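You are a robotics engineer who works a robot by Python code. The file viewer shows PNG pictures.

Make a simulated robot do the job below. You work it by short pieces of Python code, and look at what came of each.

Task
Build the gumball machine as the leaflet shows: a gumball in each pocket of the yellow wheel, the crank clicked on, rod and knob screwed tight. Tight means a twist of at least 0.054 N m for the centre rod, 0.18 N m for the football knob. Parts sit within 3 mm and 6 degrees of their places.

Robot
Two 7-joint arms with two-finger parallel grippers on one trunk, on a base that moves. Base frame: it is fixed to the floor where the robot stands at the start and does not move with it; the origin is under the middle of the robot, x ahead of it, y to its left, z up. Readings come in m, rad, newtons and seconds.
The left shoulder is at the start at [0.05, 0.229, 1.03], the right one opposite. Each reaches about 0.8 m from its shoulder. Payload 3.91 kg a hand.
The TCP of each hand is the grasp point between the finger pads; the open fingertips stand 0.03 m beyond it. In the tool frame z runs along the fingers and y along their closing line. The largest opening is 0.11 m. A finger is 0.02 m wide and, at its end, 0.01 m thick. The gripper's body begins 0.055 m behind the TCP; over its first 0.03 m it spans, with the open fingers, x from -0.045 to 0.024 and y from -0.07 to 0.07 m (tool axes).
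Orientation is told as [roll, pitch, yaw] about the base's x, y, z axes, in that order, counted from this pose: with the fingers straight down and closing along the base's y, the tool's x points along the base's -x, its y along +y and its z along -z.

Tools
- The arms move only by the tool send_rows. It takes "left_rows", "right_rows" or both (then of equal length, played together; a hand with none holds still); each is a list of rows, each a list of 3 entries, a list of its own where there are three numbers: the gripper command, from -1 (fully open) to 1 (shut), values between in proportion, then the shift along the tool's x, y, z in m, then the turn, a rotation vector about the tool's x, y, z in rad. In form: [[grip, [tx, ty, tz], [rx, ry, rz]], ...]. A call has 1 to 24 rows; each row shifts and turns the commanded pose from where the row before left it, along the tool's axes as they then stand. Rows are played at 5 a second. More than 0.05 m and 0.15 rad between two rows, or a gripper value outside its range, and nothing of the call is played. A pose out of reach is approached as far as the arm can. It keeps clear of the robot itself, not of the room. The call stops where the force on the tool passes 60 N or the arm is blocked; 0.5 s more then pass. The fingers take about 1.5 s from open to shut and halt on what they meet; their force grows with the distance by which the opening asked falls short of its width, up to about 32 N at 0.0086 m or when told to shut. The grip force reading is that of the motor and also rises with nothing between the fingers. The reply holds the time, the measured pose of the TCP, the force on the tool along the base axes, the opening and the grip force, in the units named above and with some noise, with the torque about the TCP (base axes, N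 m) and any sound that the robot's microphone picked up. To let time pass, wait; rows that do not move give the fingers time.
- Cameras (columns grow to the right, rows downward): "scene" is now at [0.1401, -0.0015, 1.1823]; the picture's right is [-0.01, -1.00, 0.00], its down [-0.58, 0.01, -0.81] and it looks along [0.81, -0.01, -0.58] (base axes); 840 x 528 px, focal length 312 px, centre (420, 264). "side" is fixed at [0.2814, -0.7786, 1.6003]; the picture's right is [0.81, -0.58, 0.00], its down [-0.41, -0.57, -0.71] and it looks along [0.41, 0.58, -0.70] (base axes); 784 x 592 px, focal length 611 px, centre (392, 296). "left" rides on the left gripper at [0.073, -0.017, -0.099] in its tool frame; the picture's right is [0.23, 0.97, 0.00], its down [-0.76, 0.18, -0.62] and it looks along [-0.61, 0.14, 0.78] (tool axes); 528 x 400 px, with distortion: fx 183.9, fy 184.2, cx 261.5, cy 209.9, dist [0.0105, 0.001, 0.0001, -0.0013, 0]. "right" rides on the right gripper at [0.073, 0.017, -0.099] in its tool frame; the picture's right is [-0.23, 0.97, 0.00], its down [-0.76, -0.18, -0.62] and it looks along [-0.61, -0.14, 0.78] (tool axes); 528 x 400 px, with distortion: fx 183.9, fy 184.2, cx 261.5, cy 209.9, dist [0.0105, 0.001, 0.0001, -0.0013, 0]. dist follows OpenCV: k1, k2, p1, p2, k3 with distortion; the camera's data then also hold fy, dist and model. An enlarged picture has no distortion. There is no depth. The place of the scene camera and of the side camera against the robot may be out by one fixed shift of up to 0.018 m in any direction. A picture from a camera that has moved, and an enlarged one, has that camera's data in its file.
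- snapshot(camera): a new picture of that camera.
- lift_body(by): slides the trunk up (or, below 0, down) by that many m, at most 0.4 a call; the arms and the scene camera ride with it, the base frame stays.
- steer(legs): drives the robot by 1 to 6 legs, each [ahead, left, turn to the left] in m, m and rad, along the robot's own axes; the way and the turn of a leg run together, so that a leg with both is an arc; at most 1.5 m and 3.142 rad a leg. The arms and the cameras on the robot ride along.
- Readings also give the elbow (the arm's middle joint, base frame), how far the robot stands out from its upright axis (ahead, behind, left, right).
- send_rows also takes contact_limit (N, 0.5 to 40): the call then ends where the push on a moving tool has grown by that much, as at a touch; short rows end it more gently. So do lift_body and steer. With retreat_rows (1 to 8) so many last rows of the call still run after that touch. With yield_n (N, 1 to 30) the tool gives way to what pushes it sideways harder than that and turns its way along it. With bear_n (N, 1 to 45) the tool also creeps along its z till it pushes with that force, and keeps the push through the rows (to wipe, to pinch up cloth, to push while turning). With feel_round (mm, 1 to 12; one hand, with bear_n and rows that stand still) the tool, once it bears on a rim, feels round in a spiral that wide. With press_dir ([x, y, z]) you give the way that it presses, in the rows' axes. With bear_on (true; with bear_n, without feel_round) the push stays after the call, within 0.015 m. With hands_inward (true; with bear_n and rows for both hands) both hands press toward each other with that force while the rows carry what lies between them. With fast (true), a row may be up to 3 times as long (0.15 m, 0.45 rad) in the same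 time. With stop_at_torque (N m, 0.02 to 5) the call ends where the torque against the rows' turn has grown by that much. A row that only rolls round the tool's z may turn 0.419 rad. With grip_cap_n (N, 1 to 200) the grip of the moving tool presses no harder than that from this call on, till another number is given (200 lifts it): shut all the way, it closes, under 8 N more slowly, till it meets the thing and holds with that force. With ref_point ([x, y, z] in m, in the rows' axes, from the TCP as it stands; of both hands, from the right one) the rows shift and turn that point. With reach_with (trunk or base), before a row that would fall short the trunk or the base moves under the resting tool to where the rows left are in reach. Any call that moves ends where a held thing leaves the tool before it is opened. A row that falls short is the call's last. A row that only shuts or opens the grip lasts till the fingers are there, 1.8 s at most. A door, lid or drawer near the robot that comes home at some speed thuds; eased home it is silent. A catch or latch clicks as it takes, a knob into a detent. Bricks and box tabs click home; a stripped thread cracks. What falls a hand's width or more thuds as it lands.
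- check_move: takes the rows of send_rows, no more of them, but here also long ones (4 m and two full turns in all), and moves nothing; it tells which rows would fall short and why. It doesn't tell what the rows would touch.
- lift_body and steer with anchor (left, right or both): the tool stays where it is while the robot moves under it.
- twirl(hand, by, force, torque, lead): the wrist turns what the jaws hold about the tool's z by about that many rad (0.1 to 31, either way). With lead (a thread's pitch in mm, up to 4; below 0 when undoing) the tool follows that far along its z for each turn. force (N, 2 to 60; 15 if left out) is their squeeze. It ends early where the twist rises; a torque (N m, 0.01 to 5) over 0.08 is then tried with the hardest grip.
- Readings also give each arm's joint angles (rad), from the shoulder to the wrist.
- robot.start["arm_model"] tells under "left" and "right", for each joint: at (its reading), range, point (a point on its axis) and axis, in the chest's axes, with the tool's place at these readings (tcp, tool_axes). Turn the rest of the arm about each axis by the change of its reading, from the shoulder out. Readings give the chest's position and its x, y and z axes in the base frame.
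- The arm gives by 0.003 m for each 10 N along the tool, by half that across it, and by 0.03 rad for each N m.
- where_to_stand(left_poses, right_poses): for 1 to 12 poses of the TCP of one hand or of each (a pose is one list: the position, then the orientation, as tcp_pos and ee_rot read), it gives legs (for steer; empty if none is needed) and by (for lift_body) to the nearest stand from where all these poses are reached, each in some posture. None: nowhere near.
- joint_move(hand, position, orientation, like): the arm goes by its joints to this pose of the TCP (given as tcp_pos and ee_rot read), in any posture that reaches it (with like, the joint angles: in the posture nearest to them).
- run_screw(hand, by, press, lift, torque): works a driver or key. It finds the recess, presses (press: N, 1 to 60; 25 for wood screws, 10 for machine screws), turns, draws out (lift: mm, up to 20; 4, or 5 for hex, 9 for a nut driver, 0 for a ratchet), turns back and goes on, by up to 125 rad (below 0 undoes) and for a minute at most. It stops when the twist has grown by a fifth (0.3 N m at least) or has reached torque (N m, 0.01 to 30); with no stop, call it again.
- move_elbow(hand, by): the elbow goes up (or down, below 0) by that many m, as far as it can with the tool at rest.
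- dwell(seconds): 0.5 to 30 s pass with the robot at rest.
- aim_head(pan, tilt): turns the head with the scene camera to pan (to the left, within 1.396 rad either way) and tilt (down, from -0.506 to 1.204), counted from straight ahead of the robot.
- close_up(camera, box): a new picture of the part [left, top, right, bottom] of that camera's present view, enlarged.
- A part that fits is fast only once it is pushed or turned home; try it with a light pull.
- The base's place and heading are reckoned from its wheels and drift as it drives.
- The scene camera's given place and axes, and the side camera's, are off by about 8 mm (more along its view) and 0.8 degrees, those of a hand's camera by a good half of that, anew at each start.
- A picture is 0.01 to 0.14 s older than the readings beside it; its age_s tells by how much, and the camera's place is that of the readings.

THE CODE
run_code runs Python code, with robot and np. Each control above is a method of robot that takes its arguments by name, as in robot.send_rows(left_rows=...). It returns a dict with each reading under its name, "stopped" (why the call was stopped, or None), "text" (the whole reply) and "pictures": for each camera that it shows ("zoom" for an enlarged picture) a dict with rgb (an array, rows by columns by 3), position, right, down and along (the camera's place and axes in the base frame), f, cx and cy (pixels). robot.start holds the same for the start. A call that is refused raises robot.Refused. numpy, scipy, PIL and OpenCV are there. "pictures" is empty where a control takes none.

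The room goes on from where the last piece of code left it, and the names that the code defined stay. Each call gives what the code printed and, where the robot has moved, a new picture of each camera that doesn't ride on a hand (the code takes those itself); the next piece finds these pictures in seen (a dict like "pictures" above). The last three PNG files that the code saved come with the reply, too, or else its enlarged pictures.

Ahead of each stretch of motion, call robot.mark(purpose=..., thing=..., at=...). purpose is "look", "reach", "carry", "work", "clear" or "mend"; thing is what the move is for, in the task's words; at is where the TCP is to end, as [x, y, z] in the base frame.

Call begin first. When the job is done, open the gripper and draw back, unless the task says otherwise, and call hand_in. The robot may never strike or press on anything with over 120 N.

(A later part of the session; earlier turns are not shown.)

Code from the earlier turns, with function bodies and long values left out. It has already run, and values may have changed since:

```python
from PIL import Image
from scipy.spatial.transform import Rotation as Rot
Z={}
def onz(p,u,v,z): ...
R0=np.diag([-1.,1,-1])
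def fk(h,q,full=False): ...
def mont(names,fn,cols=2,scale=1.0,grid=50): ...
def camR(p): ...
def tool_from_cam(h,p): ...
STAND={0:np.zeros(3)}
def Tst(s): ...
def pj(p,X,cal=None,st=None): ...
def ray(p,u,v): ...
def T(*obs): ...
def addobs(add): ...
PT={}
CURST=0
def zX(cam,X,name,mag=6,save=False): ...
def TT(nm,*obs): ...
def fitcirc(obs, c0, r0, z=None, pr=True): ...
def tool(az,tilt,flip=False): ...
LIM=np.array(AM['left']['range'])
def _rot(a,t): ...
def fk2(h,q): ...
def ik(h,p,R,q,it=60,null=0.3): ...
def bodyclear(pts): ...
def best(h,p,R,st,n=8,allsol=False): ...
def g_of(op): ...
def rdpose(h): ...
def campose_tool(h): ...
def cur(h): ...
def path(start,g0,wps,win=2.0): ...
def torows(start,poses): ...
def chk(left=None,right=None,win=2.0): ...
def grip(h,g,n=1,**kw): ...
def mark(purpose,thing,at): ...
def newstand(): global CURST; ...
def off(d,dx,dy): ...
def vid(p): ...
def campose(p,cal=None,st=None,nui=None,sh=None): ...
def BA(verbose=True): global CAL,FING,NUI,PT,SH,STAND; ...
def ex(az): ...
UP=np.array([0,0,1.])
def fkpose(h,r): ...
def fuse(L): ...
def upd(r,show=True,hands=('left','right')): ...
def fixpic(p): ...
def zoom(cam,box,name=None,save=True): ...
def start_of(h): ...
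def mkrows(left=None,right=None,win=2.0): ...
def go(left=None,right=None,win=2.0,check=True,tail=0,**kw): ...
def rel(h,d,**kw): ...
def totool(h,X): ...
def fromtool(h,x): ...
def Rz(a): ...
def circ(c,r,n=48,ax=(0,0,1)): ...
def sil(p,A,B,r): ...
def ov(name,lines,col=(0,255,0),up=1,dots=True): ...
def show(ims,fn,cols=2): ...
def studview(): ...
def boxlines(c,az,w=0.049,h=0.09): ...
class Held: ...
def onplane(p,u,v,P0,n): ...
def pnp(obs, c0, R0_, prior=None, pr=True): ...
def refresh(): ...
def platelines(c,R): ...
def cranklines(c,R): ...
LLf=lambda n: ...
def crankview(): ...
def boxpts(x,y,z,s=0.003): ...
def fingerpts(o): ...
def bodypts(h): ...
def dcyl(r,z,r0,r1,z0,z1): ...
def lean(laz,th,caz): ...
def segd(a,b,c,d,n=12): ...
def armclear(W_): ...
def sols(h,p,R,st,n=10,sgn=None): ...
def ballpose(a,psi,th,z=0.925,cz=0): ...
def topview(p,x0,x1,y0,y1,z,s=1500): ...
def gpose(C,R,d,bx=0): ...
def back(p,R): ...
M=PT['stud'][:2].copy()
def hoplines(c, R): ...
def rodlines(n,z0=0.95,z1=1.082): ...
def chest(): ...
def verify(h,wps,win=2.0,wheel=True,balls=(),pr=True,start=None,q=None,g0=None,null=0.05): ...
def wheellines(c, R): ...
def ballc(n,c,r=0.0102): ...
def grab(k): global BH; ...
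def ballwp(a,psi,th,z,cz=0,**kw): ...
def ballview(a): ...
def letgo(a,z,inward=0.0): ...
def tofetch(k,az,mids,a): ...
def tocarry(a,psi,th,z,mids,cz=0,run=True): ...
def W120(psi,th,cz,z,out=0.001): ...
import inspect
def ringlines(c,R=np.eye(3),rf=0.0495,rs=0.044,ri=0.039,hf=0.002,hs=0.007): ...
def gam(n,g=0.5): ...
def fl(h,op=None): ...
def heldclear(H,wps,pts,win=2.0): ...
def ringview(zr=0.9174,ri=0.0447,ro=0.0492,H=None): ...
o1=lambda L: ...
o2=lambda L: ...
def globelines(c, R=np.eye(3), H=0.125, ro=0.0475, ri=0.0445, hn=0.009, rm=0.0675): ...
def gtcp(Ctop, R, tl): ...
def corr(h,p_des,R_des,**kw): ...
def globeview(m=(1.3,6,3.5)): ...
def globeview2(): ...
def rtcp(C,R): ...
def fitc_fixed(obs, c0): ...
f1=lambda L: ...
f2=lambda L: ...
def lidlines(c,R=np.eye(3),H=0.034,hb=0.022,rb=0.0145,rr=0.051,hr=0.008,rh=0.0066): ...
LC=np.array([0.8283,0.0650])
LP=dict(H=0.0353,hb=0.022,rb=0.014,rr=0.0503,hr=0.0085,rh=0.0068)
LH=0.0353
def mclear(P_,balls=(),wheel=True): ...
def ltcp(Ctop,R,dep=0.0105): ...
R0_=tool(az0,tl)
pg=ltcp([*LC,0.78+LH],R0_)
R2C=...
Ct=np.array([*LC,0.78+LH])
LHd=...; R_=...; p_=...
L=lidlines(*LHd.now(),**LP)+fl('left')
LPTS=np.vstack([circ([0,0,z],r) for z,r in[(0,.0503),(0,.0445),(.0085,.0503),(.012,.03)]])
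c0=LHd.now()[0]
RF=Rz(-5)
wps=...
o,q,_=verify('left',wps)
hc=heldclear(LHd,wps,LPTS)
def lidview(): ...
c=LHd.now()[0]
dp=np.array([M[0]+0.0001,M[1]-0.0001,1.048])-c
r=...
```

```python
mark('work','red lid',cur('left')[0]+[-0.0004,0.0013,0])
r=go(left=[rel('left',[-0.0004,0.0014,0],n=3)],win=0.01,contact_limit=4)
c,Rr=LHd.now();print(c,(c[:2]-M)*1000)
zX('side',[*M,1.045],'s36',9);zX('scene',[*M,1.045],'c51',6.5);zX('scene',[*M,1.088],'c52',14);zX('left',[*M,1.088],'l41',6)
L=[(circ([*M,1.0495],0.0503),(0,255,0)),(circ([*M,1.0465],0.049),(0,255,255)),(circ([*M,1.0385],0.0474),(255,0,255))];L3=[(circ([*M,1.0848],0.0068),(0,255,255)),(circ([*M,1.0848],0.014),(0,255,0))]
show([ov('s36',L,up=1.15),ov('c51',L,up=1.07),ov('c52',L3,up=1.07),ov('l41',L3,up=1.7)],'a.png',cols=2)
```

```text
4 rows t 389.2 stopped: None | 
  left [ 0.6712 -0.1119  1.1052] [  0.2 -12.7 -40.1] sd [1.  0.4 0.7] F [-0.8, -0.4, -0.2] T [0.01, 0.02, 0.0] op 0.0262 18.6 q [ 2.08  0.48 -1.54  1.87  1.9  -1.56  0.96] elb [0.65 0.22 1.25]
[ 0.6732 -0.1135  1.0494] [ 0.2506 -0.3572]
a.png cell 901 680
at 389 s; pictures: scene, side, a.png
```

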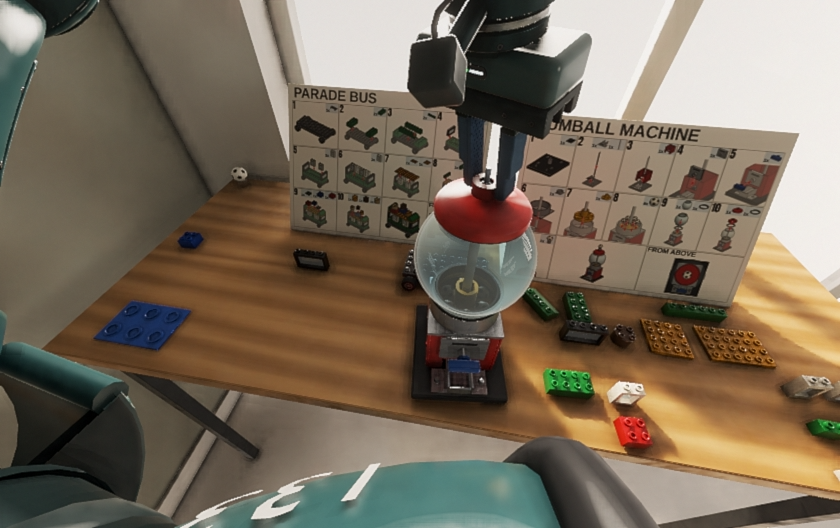

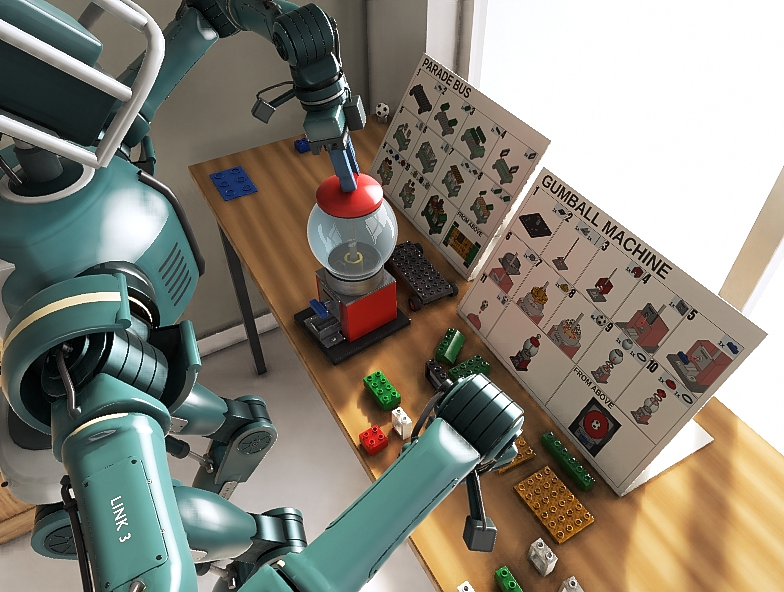

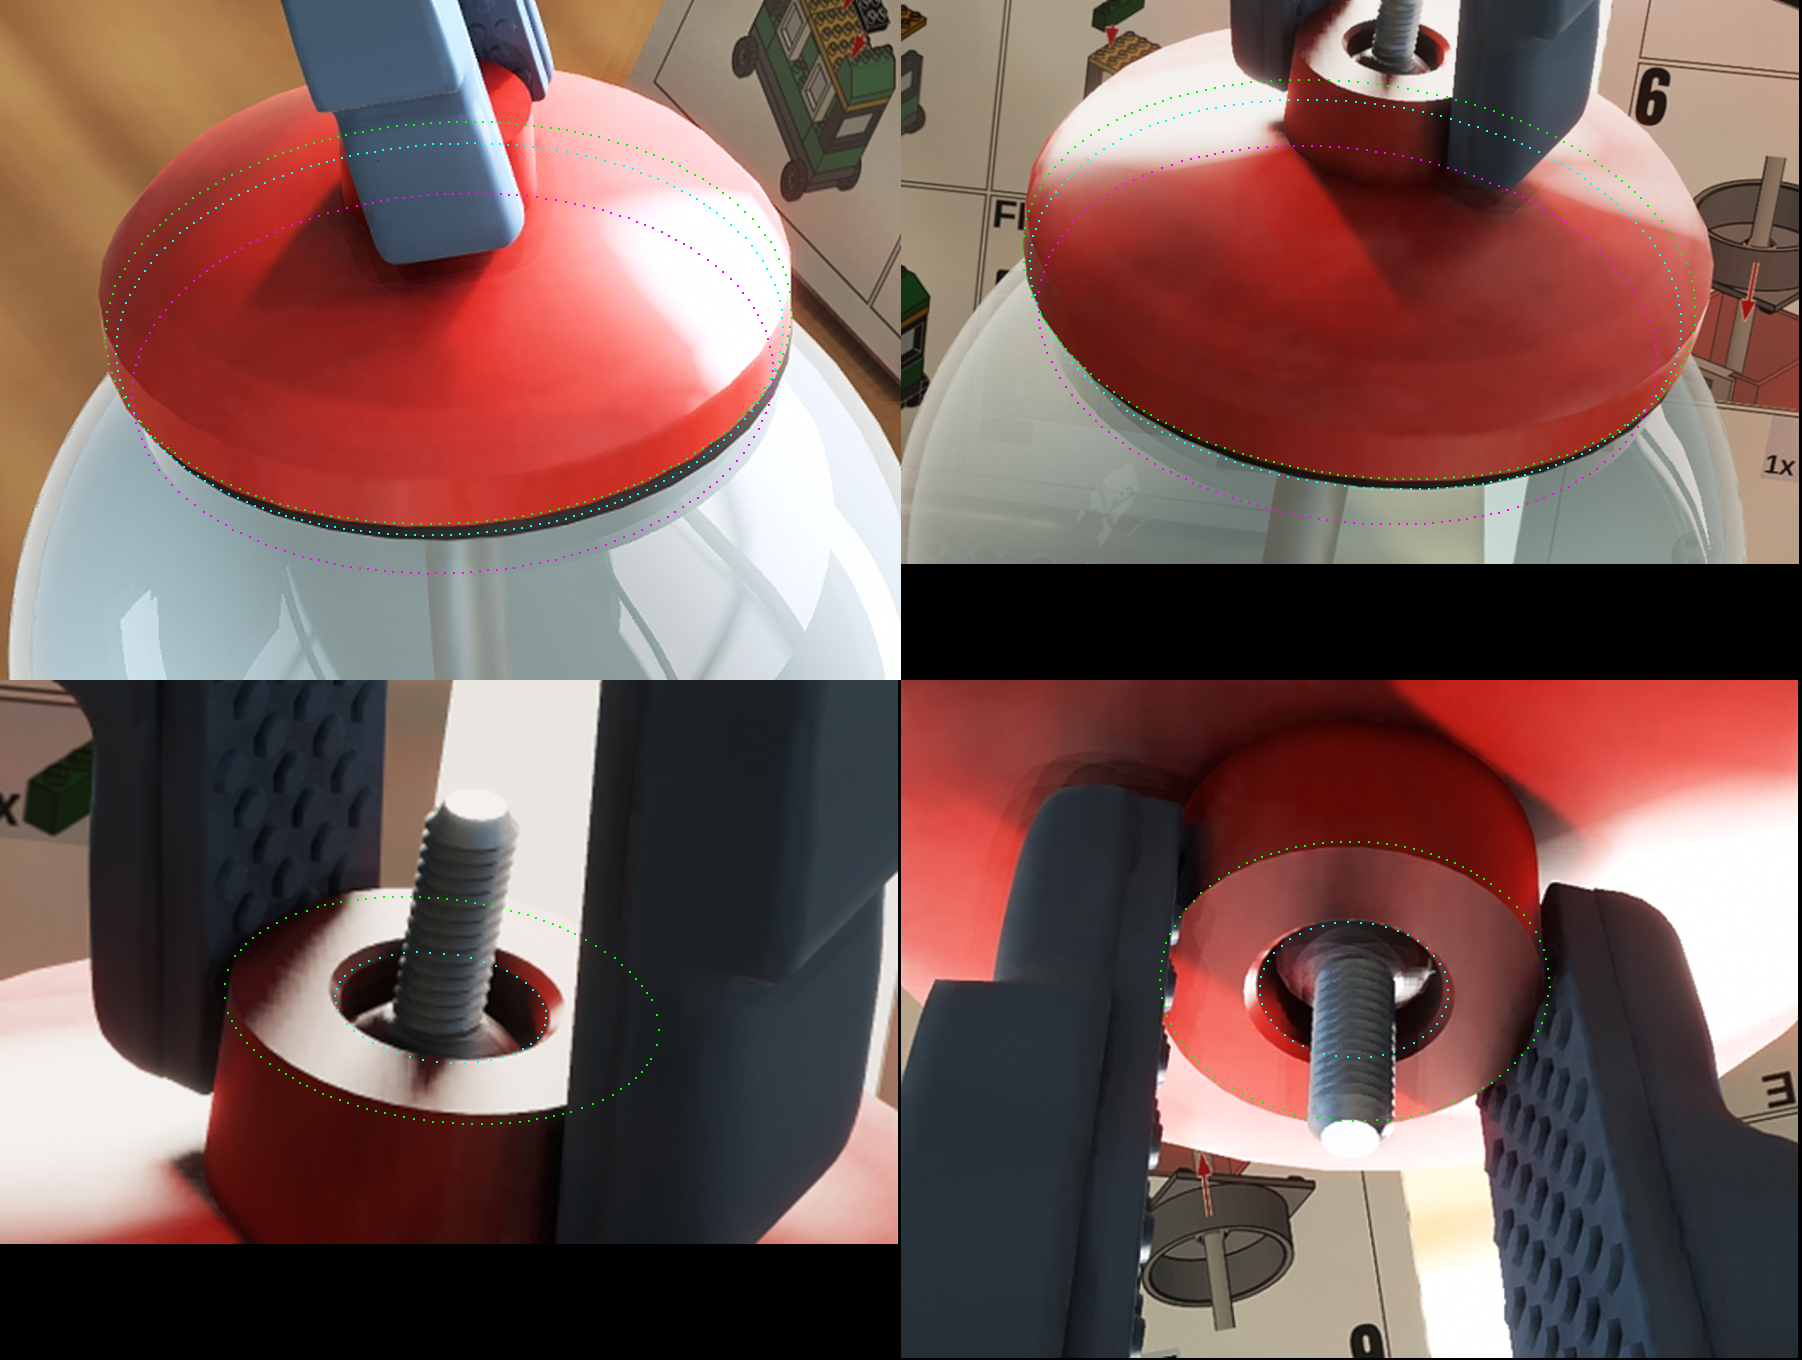

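```python
print([l for l in robot.start['text'].split('\n') if 'stands' in l or 'chest' in l or 'trunk' in l])
mont(['kc1','ks1'],'a.png',2)
K=np.array([1.136,0.455,0.813])
for tl in (0,15,30,45):
    for az in (20,-30,60):
        R_=tool(az,tl);p_=K-R_@np.array([0,0,0.018]);e=Rot.from_matrix(R_@R0.T).as_euler('xyz')
        w=robot.where_to_stand(left_poses=[[*map(float,p_),*map(float,e)]]);print(tl,az,w['text'][:200].replace('\n',' | '))
print(LIM)
```

```text
['trunk travel left (down, up): [-0.25, 0.253]', 'stands out: [0.46, 0.295, 0.528, 0.362]', 'chest position: [-0.0012, 0.0002, 1.0293]', 'chest axes: [[1.0, 0.0, 0.0], [0.0, 1.0, 0.0], [0.0, 0.0, 1.0]]']
a.png ['kc1', 'ks1'] cell 840 592
0 20 legs: None | by: None
0 -30 legs: None | by: None
0 60 legs: None | by: None
15 20 legs: [[0.075, 0.15, 0.0], [0.0, 0.0, -0.262]] | by: -0.1
15 -30 legs: None | by: None
15 60 legs: None | by: None
30 20 legs: [[0.075, 0.15, 0.0], [0.0, 0.0, -0.262]] | by: -0.1
30 -30 legs: [[0.075, 0.15, 0.0], [0.0, 0.0, -0.262]] | by: -0.1
30 60 legs: [[0.075, 0.15, 0.0], [0.0, 0.0, -0.262]] | by: -0.1
45 20 legs: [[0.075, 0.15, 0.0], [0.0, 0.0, -0.262]] | by: -0.1
45 -30 legs: [[0.075, 0.15, 0.0], [0.0, 0.0, -0.262]] | by: -0.1
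45 60 legs: [[0.075, 0.15, 0.0], [0.0, 0.0, -0.262]] | by: -0.1
[[-1.1519  2.9671]
 [-0.4014  2.5656]
 [-2.5656  2.5656]
 [ 0.0349  2.5133]
 [-2.8623  2.8623]
 [-2.0071  2.0071]
 [-3.002   3.002 ]]
at 389 s; pictures: scene, side, a.png
```

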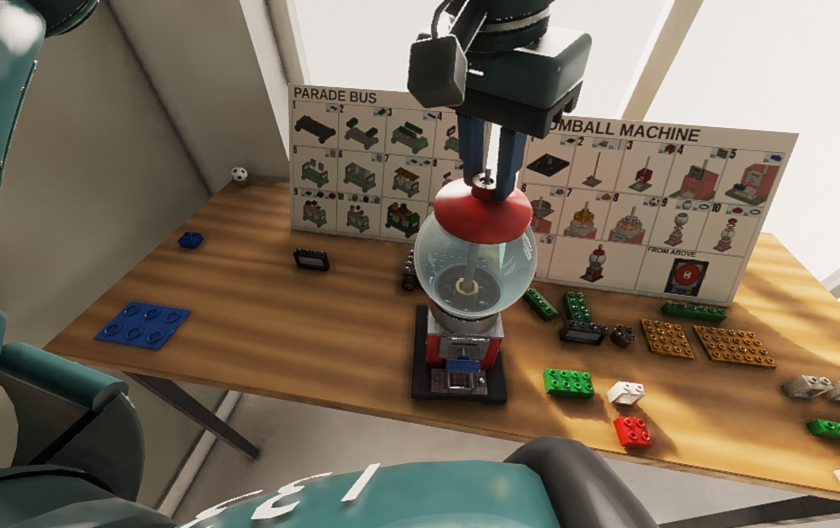

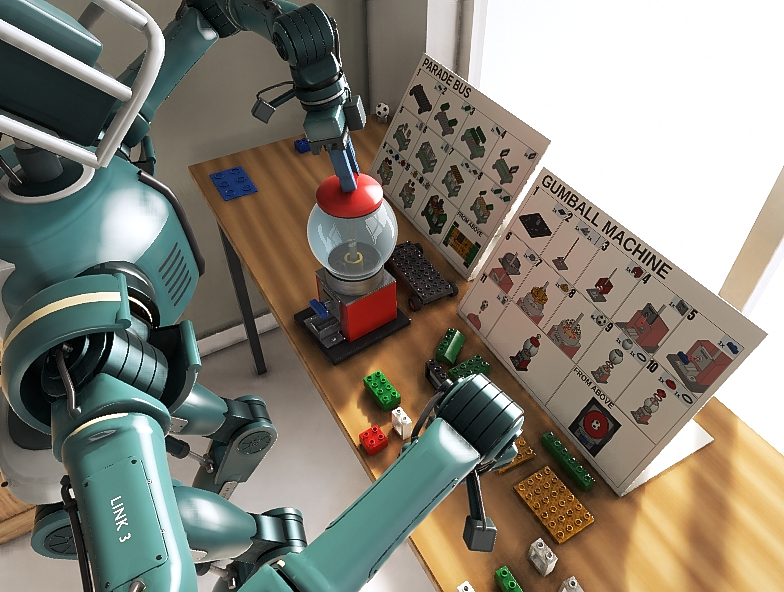

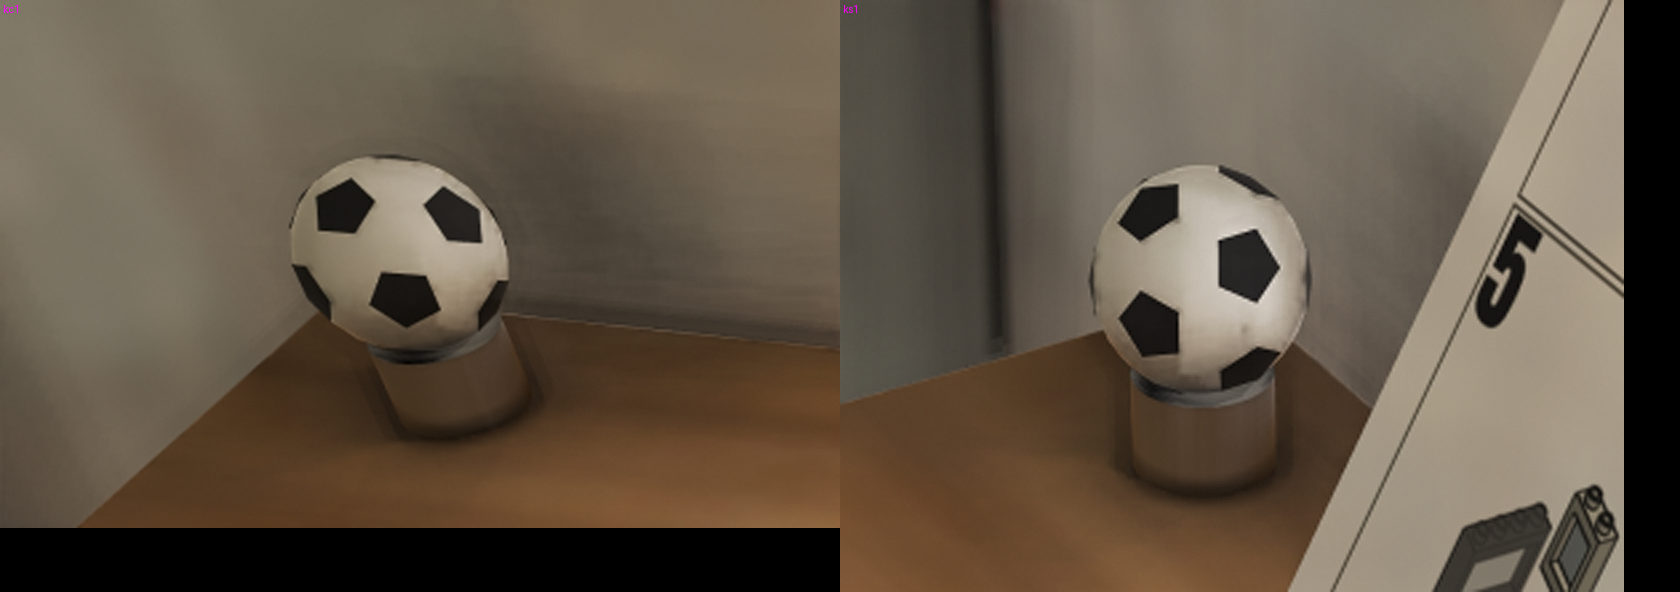

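```python
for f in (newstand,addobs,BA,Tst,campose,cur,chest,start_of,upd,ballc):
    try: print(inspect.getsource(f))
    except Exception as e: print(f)
print(STAND)
K=TT('ball',('kc1',399,253),('ks1',1200-840,277))
o_,d_=ray(Z['ks1'],1090-840,280);print('r',np.linalg.norm(np.cross(K-o_,d_/np.linalg.norm(d_))))
o_,d_=ray(Z['ks1'],1131-840,430);n_=np.cross(d_,UP);print('stem r',abs((K-o_)@n_/np.linalg.norm(n_)))
o_,d_=ray(Z['ks1'],1276-840,430);n_=np.cross(d_,UP);print('stem r',abs((K-o_)@n_/np.linalg.norm(n_)))
print(onz(Z['ks1'],1205-840,496,0.78),onz(Z['kc1'],455,437,0.78))
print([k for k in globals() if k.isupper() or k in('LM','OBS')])
```

```text
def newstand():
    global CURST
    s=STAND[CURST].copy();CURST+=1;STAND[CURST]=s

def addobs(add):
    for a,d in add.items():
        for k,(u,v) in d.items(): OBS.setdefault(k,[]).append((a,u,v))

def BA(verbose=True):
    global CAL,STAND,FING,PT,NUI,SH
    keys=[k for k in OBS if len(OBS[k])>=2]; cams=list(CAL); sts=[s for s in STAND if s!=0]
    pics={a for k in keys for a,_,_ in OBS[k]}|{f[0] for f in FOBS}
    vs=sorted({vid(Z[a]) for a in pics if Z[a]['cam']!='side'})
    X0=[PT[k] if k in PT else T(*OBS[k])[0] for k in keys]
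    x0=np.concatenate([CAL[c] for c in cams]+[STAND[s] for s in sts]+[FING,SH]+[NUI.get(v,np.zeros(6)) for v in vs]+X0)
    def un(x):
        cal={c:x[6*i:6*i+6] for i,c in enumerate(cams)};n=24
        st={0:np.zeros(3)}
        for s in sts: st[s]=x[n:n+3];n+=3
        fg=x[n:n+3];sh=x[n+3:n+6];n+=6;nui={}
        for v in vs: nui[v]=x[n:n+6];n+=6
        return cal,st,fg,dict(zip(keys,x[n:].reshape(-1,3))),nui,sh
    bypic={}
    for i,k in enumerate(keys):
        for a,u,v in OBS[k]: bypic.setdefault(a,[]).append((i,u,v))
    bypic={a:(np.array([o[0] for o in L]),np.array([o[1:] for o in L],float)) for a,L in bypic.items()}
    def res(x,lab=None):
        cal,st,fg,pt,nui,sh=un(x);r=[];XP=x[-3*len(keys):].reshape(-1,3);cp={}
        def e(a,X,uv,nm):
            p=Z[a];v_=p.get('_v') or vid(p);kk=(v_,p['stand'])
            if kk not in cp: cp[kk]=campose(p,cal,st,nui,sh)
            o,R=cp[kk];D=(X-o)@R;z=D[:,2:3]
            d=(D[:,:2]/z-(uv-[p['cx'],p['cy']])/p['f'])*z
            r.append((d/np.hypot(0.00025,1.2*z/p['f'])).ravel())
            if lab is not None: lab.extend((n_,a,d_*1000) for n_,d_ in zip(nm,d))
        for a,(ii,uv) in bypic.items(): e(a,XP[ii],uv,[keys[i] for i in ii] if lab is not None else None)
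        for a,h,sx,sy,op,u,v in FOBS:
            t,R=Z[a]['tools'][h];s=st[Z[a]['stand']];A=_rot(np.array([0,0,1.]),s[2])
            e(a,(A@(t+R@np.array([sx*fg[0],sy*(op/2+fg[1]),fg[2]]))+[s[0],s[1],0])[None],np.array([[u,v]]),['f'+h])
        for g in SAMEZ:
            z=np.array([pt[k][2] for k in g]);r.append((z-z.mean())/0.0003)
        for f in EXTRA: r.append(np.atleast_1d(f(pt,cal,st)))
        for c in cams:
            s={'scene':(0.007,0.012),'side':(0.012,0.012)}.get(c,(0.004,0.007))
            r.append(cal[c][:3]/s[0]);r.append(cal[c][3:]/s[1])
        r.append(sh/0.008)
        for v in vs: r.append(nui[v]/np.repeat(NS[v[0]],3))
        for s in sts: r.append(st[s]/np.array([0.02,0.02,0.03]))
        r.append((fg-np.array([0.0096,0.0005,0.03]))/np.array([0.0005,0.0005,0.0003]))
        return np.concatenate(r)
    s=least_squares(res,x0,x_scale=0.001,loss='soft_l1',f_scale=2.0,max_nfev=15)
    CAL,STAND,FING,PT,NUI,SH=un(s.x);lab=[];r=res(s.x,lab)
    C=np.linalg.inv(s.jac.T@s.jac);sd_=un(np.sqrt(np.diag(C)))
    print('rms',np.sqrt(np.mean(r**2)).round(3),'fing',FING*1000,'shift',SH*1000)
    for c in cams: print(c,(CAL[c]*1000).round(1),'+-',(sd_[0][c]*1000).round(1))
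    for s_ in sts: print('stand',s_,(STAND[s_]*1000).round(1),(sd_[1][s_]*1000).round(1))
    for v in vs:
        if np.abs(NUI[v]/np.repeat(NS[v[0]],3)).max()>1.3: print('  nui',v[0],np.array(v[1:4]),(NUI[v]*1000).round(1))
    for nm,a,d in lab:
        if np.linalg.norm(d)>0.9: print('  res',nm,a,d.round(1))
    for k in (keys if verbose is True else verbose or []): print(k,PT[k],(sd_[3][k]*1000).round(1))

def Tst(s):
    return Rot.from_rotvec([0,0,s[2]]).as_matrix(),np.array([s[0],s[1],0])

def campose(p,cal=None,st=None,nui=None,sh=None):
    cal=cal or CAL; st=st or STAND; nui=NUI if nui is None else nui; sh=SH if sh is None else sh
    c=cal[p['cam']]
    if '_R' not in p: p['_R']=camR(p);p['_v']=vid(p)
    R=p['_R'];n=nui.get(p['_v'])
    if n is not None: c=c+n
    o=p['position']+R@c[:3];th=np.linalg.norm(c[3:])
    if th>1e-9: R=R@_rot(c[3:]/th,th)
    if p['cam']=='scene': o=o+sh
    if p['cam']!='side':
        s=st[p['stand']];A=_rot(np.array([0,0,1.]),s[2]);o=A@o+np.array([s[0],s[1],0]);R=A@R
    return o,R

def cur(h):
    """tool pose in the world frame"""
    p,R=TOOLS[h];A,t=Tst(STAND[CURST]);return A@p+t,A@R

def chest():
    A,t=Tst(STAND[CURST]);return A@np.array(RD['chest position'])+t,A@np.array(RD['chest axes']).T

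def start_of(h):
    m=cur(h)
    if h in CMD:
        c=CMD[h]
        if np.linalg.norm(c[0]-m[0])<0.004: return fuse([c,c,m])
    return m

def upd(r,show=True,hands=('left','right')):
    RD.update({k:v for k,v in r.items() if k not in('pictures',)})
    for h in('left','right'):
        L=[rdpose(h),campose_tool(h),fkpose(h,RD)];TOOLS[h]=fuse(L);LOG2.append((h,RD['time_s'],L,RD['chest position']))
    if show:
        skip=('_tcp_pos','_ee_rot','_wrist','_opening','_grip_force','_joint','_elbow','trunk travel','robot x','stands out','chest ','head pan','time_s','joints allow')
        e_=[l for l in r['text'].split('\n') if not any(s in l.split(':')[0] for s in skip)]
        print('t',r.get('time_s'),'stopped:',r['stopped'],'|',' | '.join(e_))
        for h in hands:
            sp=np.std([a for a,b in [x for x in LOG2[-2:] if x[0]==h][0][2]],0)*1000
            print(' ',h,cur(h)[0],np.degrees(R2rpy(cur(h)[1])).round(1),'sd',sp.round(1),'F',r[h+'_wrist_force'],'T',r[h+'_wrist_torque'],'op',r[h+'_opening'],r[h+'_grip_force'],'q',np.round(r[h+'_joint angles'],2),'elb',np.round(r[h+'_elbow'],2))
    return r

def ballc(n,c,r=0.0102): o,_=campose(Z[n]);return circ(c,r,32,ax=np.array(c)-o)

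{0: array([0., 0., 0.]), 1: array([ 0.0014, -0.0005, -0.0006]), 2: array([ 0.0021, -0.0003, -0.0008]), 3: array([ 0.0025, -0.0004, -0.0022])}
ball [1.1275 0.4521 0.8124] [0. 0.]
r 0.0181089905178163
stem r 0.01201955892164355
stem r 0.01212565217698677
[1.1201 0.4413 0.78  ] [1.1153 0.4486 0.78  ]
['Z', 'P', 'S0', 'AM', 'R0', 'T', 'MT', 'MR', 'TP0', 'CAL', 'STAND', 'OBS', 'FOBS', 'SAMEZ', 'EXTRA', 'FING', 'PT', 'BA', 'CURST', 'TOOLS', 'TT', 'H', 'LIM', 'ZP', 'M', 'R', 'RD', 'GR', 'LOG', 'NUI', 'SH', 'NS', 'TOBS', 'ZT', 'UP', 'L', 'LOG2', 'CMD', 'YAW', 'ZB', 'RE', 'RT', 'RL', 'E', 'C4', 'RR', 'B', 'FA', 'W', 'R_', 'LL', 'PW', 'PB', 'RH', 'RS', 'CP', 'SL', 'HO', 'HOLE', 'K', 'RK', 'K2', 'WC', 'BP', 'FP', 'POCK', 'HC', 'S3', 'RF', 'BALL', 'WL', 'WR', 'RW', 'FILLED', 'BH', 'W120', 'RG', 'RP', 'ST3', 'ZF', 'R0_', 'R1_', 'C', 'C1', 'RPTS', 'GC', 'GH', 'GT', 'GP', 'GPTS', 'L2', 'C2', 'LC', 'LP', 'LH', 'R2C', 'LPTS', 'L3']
at 389 s; pictures: none, as the robot has not moved
```

```python
K=np.array([1.1275,0.4521,0.8124]);KF=np.array([*M,1.0848+0.0324])
for st in [(0.383,0.067,-29.3,1.11),(0.36,0.055,-29.3,1.11),(0.345,0.04,-27,1.11),(0.36,0.055,-29.3,1.07)]:
    print(st)
    for az,tl in[(20,15),(20,20),(20,25),(20,30),(20,35),(20,45),(0,30)]:
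        R_=tool(az,tl);s_=sols('left',K-R_@np.array([0,0,0.015]),R_,st,n=5)
        print('  pick',az,tl,(round(s_[0][0],2),s_[0][2].round(2)) if s_ else None)
    for az,tl,dz in[(-70,25,0.03),(-90,30,0.03),(-110,30,0.03),(-90,0,0),(-60,0,0)]:
        R_=tool(az,tl);s_=sols('left',KF+[0,0,dz]-R_@np.array([0,0,0.015]),R_,st,n=5)
        print('  place',az,tl,(round(s_[0][0],2),s_[0][2].round(2)) if s_ else None)
print({k:PT[k].round(4) for k in PT})
```

```text
(0.383, 0.067, -29.3, 1.11)
  pick 20 15 (np.float64(0.73), array([ 1.27,  1.21, -1.5 ,  0.77,  1.54, -1.11,  0.44]))
  pick 20 20 (np.float64(0.88), array([ 1.33,  1.28, -1.63,  0.92,  1.51, -0.99,  0.56]))
  pick 20 25 (np.float64(1.0), array([ 1.2 ,  1.34, -1.48,  1.04,  1.36, -0.93,  0.67]))
  pick 20 30 (np.float64(1.1), array([ 1.13,  1.38, -1.43,  1.13,  1.24, -0.86,  0.79]))
  pick 20 35 (np.float64(1.16), array([ 0.93,  1.41, -1.24,  1.21,  1.08, -0.81,  0.92]))
  pick 20 45 (np.float64(1.12), array([ 0.85,  1.45, -1.26,  1.34,  0.76, -0.7 ,  1.26]))
  pick 0 30 (np.float64(1.05), array([ 1.04,  1.42, -1.36,  1.09,  1.53, -0.75,  0.22]))
  place -70 25 (np.float64(0.53), array([ 2.2 ,  0.42, -1.41,  1.98,  1.92, -1.43,  0.94]))
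  place -90 30 (np.float64(0.49), array([ 1.95,  0.48, -1.19,  2.02,  1.83, -1.46,  0.61]))
  place -110 30 (np.float64(0.57), array([ 1.97,  0.53, -1.27,  1.95,  2.02, -1.36,  0.15]))
  place -90 0 (np.float64(0.33), array([ 2.15,  0.23, -1.52,  1.69,  2.16, -1.68,  0.45]))
  place -60 0 (np.float64(0.39), array([ 2.23,  0.23, -1.6 ,  1.69,  2.22, -1.61,  0.93]))
(0.36, 0.055, -29.3, 1.11)
  pick 20 15 (np.float64(0.36), array([ 1.29,  1.04, -1.46,  0.4 ,  1.58, -1.13,  0.22]))
  pick 20 20 (np.float64(0.62), array([ 1.1 ,  1.15, -1.14,  0.66,  1.33, -1.09,  0.38]))
  pick 20 25 (np.float64(0.79), array([ 1.24,  1.24, -1.5 ,  0.82,  1.44, -0.93,  0.52]))
  pick 20 30 (np.float64(0.91), array([ 1.29,  1.3 , -1.64,  0.95,  1.38, -0.81,  0.66]))
  pick 20 35 (np.float64(1.01), array([ 1.05,  1.33, -1.34,  1.04,  1.17, -0.78,  0.79]))
  pick 20 45 (np.float64(1.15), array([ 0.81,  1.38, -1.16,  1.19,  0.83, -0.67,  1.1 ]))
  pick 0 30 (np.float64(0.85), array([ 1.21,  1.33, -1.55,  0.89,  1.68, -0.74,  0.06]))
  place -70 25 (np.float64(0.53), array([ 2.23,  0.5 , -1.48,  1.99,  1.95, -1.4 ,  0.86]))
  place -90 30 (np.float64(0.5), array([ 2.25,  0.6 , -1.55,  2.02,  2.04, -1.21,  0.43]))
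  place -110 30 (np.float64(0.58), array([ 2.01,  0.6 , -1.34,  1.93,  2.08, -1.34,  0.05]))
  place -90 0 (np.float64(0.46), array([ 2.33,  0.28, -1.75,  1.7 ,  2.3 , -1.55,  0.28]))
  place -60 0 (np.float64(0.45), array([ 2.31,  0.28, -1.72,  1.7 ,  2.28, -1.56,  0.82]))
(0.345, 0.04, -27, 1.11)
  pick 20 15 None
  pick 20 20 None
  pick 20 25 (np.float64(0.51), array([ 1.37,  1.06, -1.77,  0.54,  1.7 , -0.88,  0.34]))
  pick 20 30 (np.float64(0.69), array([ 1.19,  1.15, -1.4 ,  0.72,  1.36, -0.86,  0.49]))
  pick 20 35 (np.float64(0.82), array([ 1.19,  1.21, -1.47,  0.85,  1.28, -0.76,  0.65]))
  pick 20 45 (np.float64(0.99), array([ 1.02,  1.28, -1.35,  1.03,  0.93, -0.63,  0.97]))
  pick 0 30 (np.float64(0.6), array([ 1.4 ,  1.16, -1.89,  0.64,  1.99, -0.72, -0.14]))
  place -70 25 (np.float64(0.54), array([ 2.2 ,  0.52, -1.46,  1.98,  1.94, -1.41,  0.79]))
  place -90 30 (np.float64(0.51), array([ 2.22,  0.62, -1.53,  2.  ,  2.05, -1.22,  0.35]))
  place -110 30 (np.float64(0.61), array([ 1.98,  0.61, -1.32,  1.91,  2.09, -1.37, -0.02]))
  place -90 0 (np.float64(0.43), array([ 2.29,  0.3 , -1.72,  1.69,  2.26, -1.58,  0.24]))
  place -60 0 (np.float64(0.35), array([ 2.56,  0.22, -2.03,  1.69,  2.52, -1.39,  0.57]))
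(0.36, 0.055, -29.3, 1.07)
  pick 20 15 (np.float64(0.47), array([ 1.33,  1.1 , -1.32,  0.5 ,  1.42, -1.24,  0.27]))
  pick 20 20 (np.float64(0.69), array([ 1.37,  1.21, -1.51,  0.73,  1.48, -1.11,  0.42]))
  pick 20 25 (np.float64(0.85), array([ 1.47,  1.28, -1.71,  0.88,  1.48, -0.98,  0.54]))
  pick 20 30 (np.float64(0.97), array([ 1.11,  1.33, -1.23,  1.  ,  1.24, -0.98,  0.63]))
  pick 20 35 (np.float64(1.07), array([ 1.22,  1.38, -1.44,  1.1 ,  1.19, -0.86,  0.77]))
  pick 20 45 (np.float64(1.13), array([ 0.31,  1.31, -0.34,  1.25,  0.76, -0.88,  0.87]))
  pick 0 30 (np.float64(0.91), array([ 1.01,  1.36, -1.12,  0.95,  1.49, -0.91,  0.1 ]))
  place -70 25 (np.float64(0.6), array([ 2.36,  0.48, -1.52,  1.88,  2.07, -1.41,  0.77]))
  place -90 30 (np.float64(0.56), array([ 2.1 ,  0.55, -1.27,  1.91,  1.98, -1.45,  0.47]))
  place -110 30 (np.float64(0.59), array([ 2.08,  0.57, -1.3 ,  1.83,  2.15, -1.42,  0.03]))
  place -90 0 (np.float64(0.24), array([ 2.21,  0.27, -1.51,  1.6 ,  2.2 , -1.77,  0.35]))
  place -60 0 (np.float64(0.24), array([ 2.21,  0.27, -1.51,  1.6 ,  2.21, -1.76,  0.88]))
{'stud': array([ 0.6729, -0.1131,  0.8254]), 'pinL': array([ 0.6015, -0.0816,  0.8024]), 'pinR': array([ 0.6021, -0.1457,  0.8024]), 'bFL': array([ 0.6324, -0.0732,  0.7995]), 'bFR': array([ 0.6329, -0.1537,  0.7997]), 'bBL': array([ 0.7126, -0.0725,  0.7995]), 'bBR': array([ 0.7134, -0.153 ,  0.7996]), 'ball1': array([0.6635, 0.4648, 0.7937]), 'ball3': array([0.654 , 0.3854, 0.7938]), 'ball4': array([0.7033, 0.4601, 0.7937]), 'ball6': array([0.6937, 0.3807, 0.7939]), 'chuteholeR': array([0.635 , 0.2797, 0.7836]), 'hex': array([0.7597, 0.2106, 0.8005]), 'rodtip': array([0.8635, 0.1294, 0.7857]), 'boxFRtop': array([0.623 , 0.0225, 0.8695]), 'boxFRbot': array([0.6227, 0.0232, 0.7803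]), 'boxFLtop': array([0.6507, 0.1176, 0.8694]), 'boxBRtop': array([ 0.7162, -0.0047,  0.8693]), 'boxBLtop': array([0.745 , 0.0895, 0.8692]), 'boss': array([0.6296, 0.1746, 0.802 ]), 'wheelhub': array([ 0.5807, -0.4857,  0.8202]), 'blFL': array([0.8789, 0.465 , 0.8021]), 'blBL': array([0.8953, 0.4641, 0.8021]), 'blBR': array([0.8946, 0.4482, 0.8021]), 'blFR': array([0.8782, 0.4487, 0.8021]), 'g6': array([ 0.7518, -0.58  ,  0.8022]), 'g2': array([ 0.7588, -0.5163,  0.8021]), 'oFL': array([ 0.6733, -0.5315,  0.7899]), 'oBL': array([ 0.7215, -0.5352,  0.7898]), 'oBR': array([ 0.7151, -0.615 ,  0.7899]), 'oFR': array([ 0.6668, -0.6112,  0.7898]), 'chuteholeL': array([0.6421, 0.3432, 0.7836]), 'peg': array([ 0.626 , -0.4046,  0.8056]), 'postL': array([ 0.6246, -0.0871,  0.8838]), 'postR': array([ 0.6247, -0.1397,  0.8831]), 'hFR': array([0.7025, 0.1698, 0.7905]), 'hFL': array([0.7186, 0.2672, 0.7912])}
at 389 s; pictures: none, as the robot has not moved
```

```python
print(list(Z.keys()))
S=robot.start['pictures'];print({k:(v['position'],v['rgb'].shape) for k,v in S.items()})
show([Image.fromarray(S[k]['rgb']) for k in S],'a.png',cols=2)
```

```text
['sA', 'sB', 'sC', 'cA', 'cB', 'cC', 'cD', 'sD', 'sE', 'cE', 'sF', 'sG', 'sR', 'sH', 'cH', 'rA', 'rB', 'lA', 'lB', 'rC', 'cF', 'rf1', 'rf2', 'lf1', 'lf2', 'cf0', 'sf0', 'c1', 's1', 'c2', 's2', 'c3', 's3', 'sK', 'lK', 'c4', 'c5', 'c6', 'r4', 'l4', 'l5', 'r5', 'l6', 'c7', 'l7', 'c8', 'l8', 'c9', 'l9', 'c10', 'l10', 'c11', 'l11', 'c12', 'c13', 'r6', 'c14', 'r7', 'c15', 'r8', 'c16', 'r9', 's15', 'l12', 'c17', 's16', 'c18', 'l13', 'l14', 'c19', 's19', 'l15', 'c20', 'l16', 's17', 'c21', 'c22', 'c23', 'k1', 'k2', 'k3', 'k4', 's18', 'c24', 'l17', 'r10', 'c25', 'c26', 'r11', 'l18', 'c27', 'r12', 'l19', 'c28', 'r13', 'r14', 'c30', 'c31',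 'c32', 'l20', 'l21', 'c33', 's21', 'c34', 'l22', 'r15', 'c35', 's22', 'c36', 'l23', 'c37', 'l24', 'l25', 's23', 'c38', 'lf9', 'lf11', 'c39', 'c40', 's24', 'c39g', 'c40g', 's24g', 'l26', 's25', 's26', 'c41', 'l26g', 's25g', 'l27', 's27', 'l27g', 's27g', 'l28', 's28', 'l28g', 's28g', 'l29', 's29', 'l29g', 's29g', 'l30', 's30', 'c42', 'l30g', 's30g', 'c42g', 'l31', 'l32', 'l33', 's31', 'l31g', 'l32g', 'l33g', 's31g', 'c43', 's32', 'l34', 's33', 'c44', 'l35', 's34', 'c45', 'kc1', 'l35g', 's34g', 'c45g', 'ks1', 'l36', 'l37', 'l37g', 'l36g', 'c46', 'l38', 'c46g', 'l38g', 'c47', 'c47g', 'l39', 'c48', 'c49', 'l39g', 'c48g', 'c49g', 'l40', 's35', 'c50', 'l40g', 's35g', 'c50g', 's36', 'c51', 'c52', 'l41']
{'scene': (array([ 0.1401, -0.0015,  1.1823]), (528, 840, 3)), 'right': (array([ 0.3416, -0.0177,  1.15  ]), (400, 528, 3)), 'left': (array([0.3081, 0.2888, 1.166 ]), (400, 528, 3)), 'side': (array([ 0.2814, -0.7786,  1.6003]), (592, 784, 3))}
a.png cell 840 592
at 389 s; pictures: a.png
```

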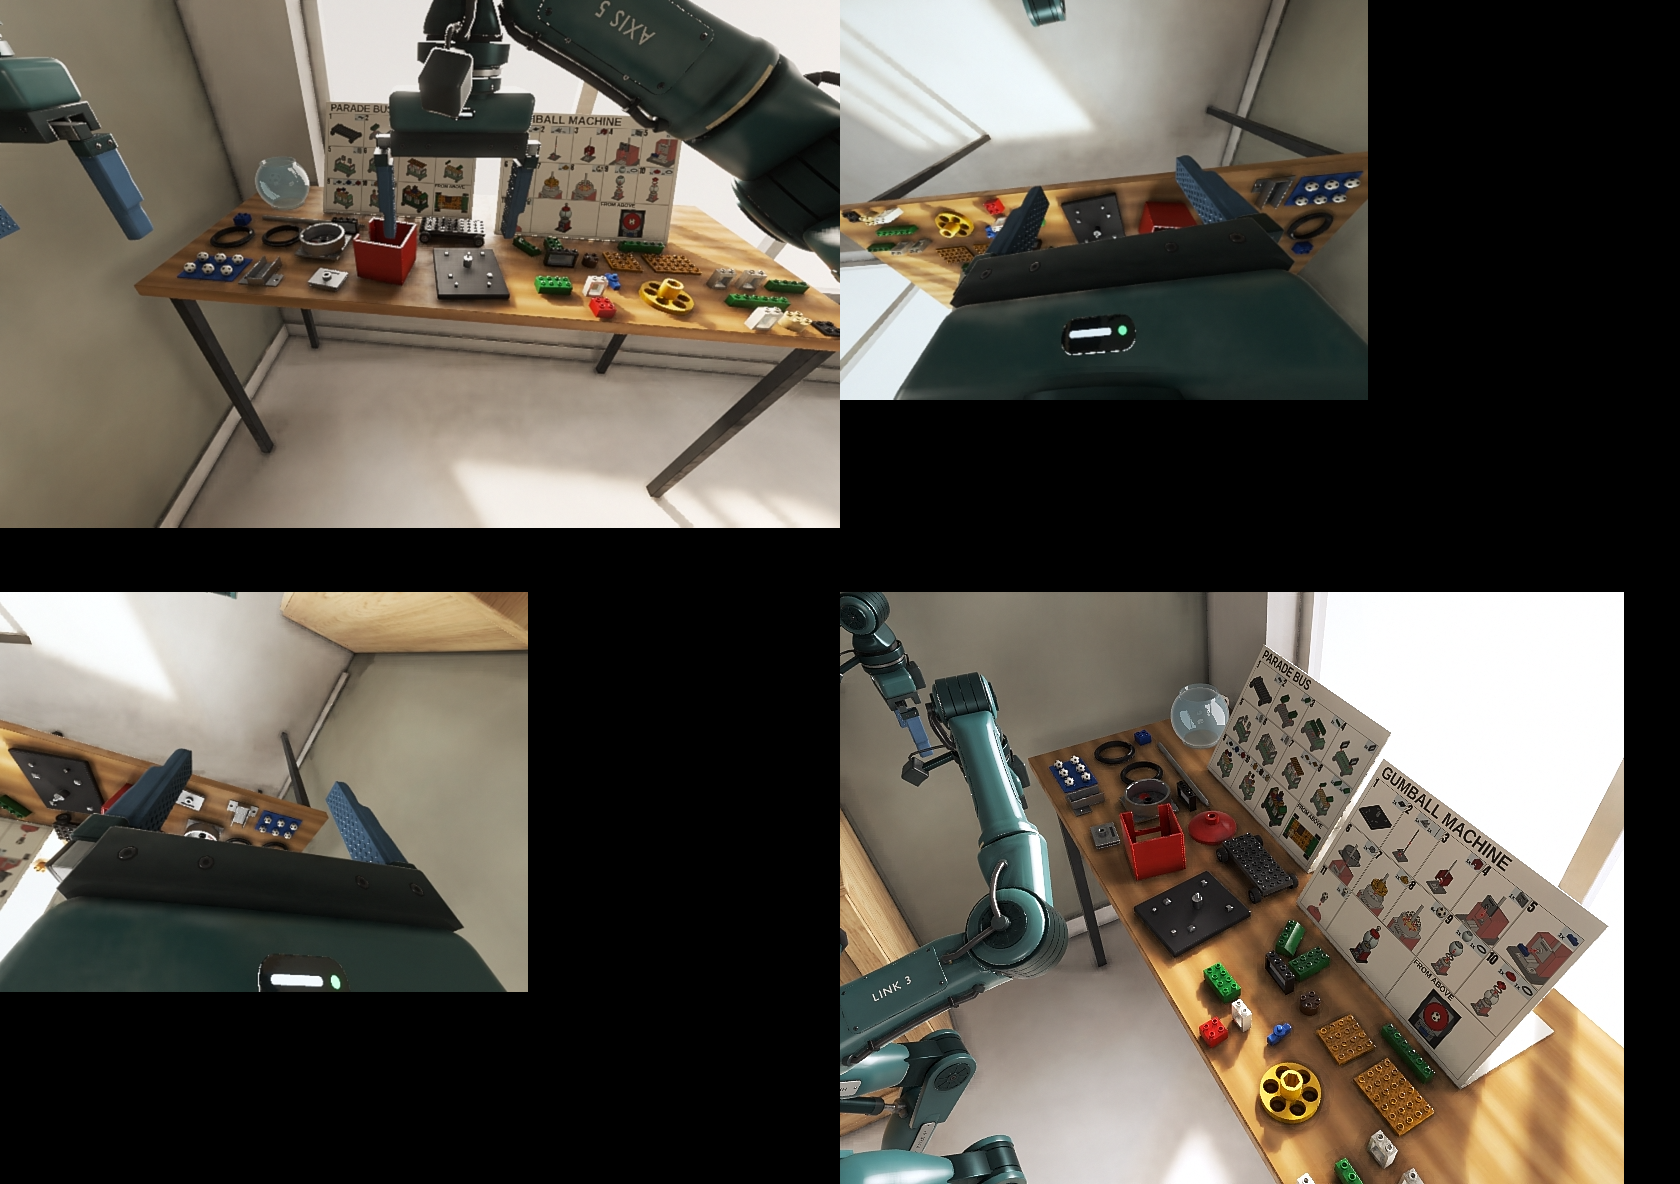

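```python
pr=robot.snapshot(camera='right')['pictures']['right'];pr['cam']='right';pr['stand']=CURST;Z['rfull']=pr
print({k:v for k,v in pr.items() if k!='rgb'})
pl=dict(S['left']);pl['cam']='left';pl['stand']=0;Z['l0']=pl
ps=dict(S['side']);ps['cam']='side';ps['stand']=0;Z['s0']=ps
for uv in[(283,23),(355,59)]: print('cab',onz(pl,*uv,0.0))
print('leg',onz(pl,286,143,0.0),onz(ps,1101-840,965-592,0.0))
zoom('side',[0,250,400,592],'sbase')
show([ov(gam('rfull',.7),[],up=1.7),ov(gam('sbase',.6),[],up=1.15),ov(gam('l0',.7),[],up=1.7)],'a.png',cols=2)
```

```text
{'position': array([ 0.4878, -0.6078,  1.0356]), 'right': array([-0.8838,  0.464 ,  0.0595]), 'down': array([0.3192, 0.5052, 0.8018]), 'along': array([ 0.342 ,  0.7277, -0.5946]), 'f': 183.9, 'cx': 261.5, 'cy': 209.9, 'fy': 184.2, 'dist': array([ 0.0105,  0.001 ,  0.0001, -0.0013,  0.    ]), 'model': 'radial', 'age_s': 0.015, 'cam': 'right', 'stand': 3}
cab [0.1561 0.3502 0.    ]
cab [0.1948 0.7299 0.    ]
leg [0.66   0.5272 0.    ] [0.6567 0.5068 0.    ]
a.png cell 901 680
at 389 s; pictures: sbase.png, a.png
```

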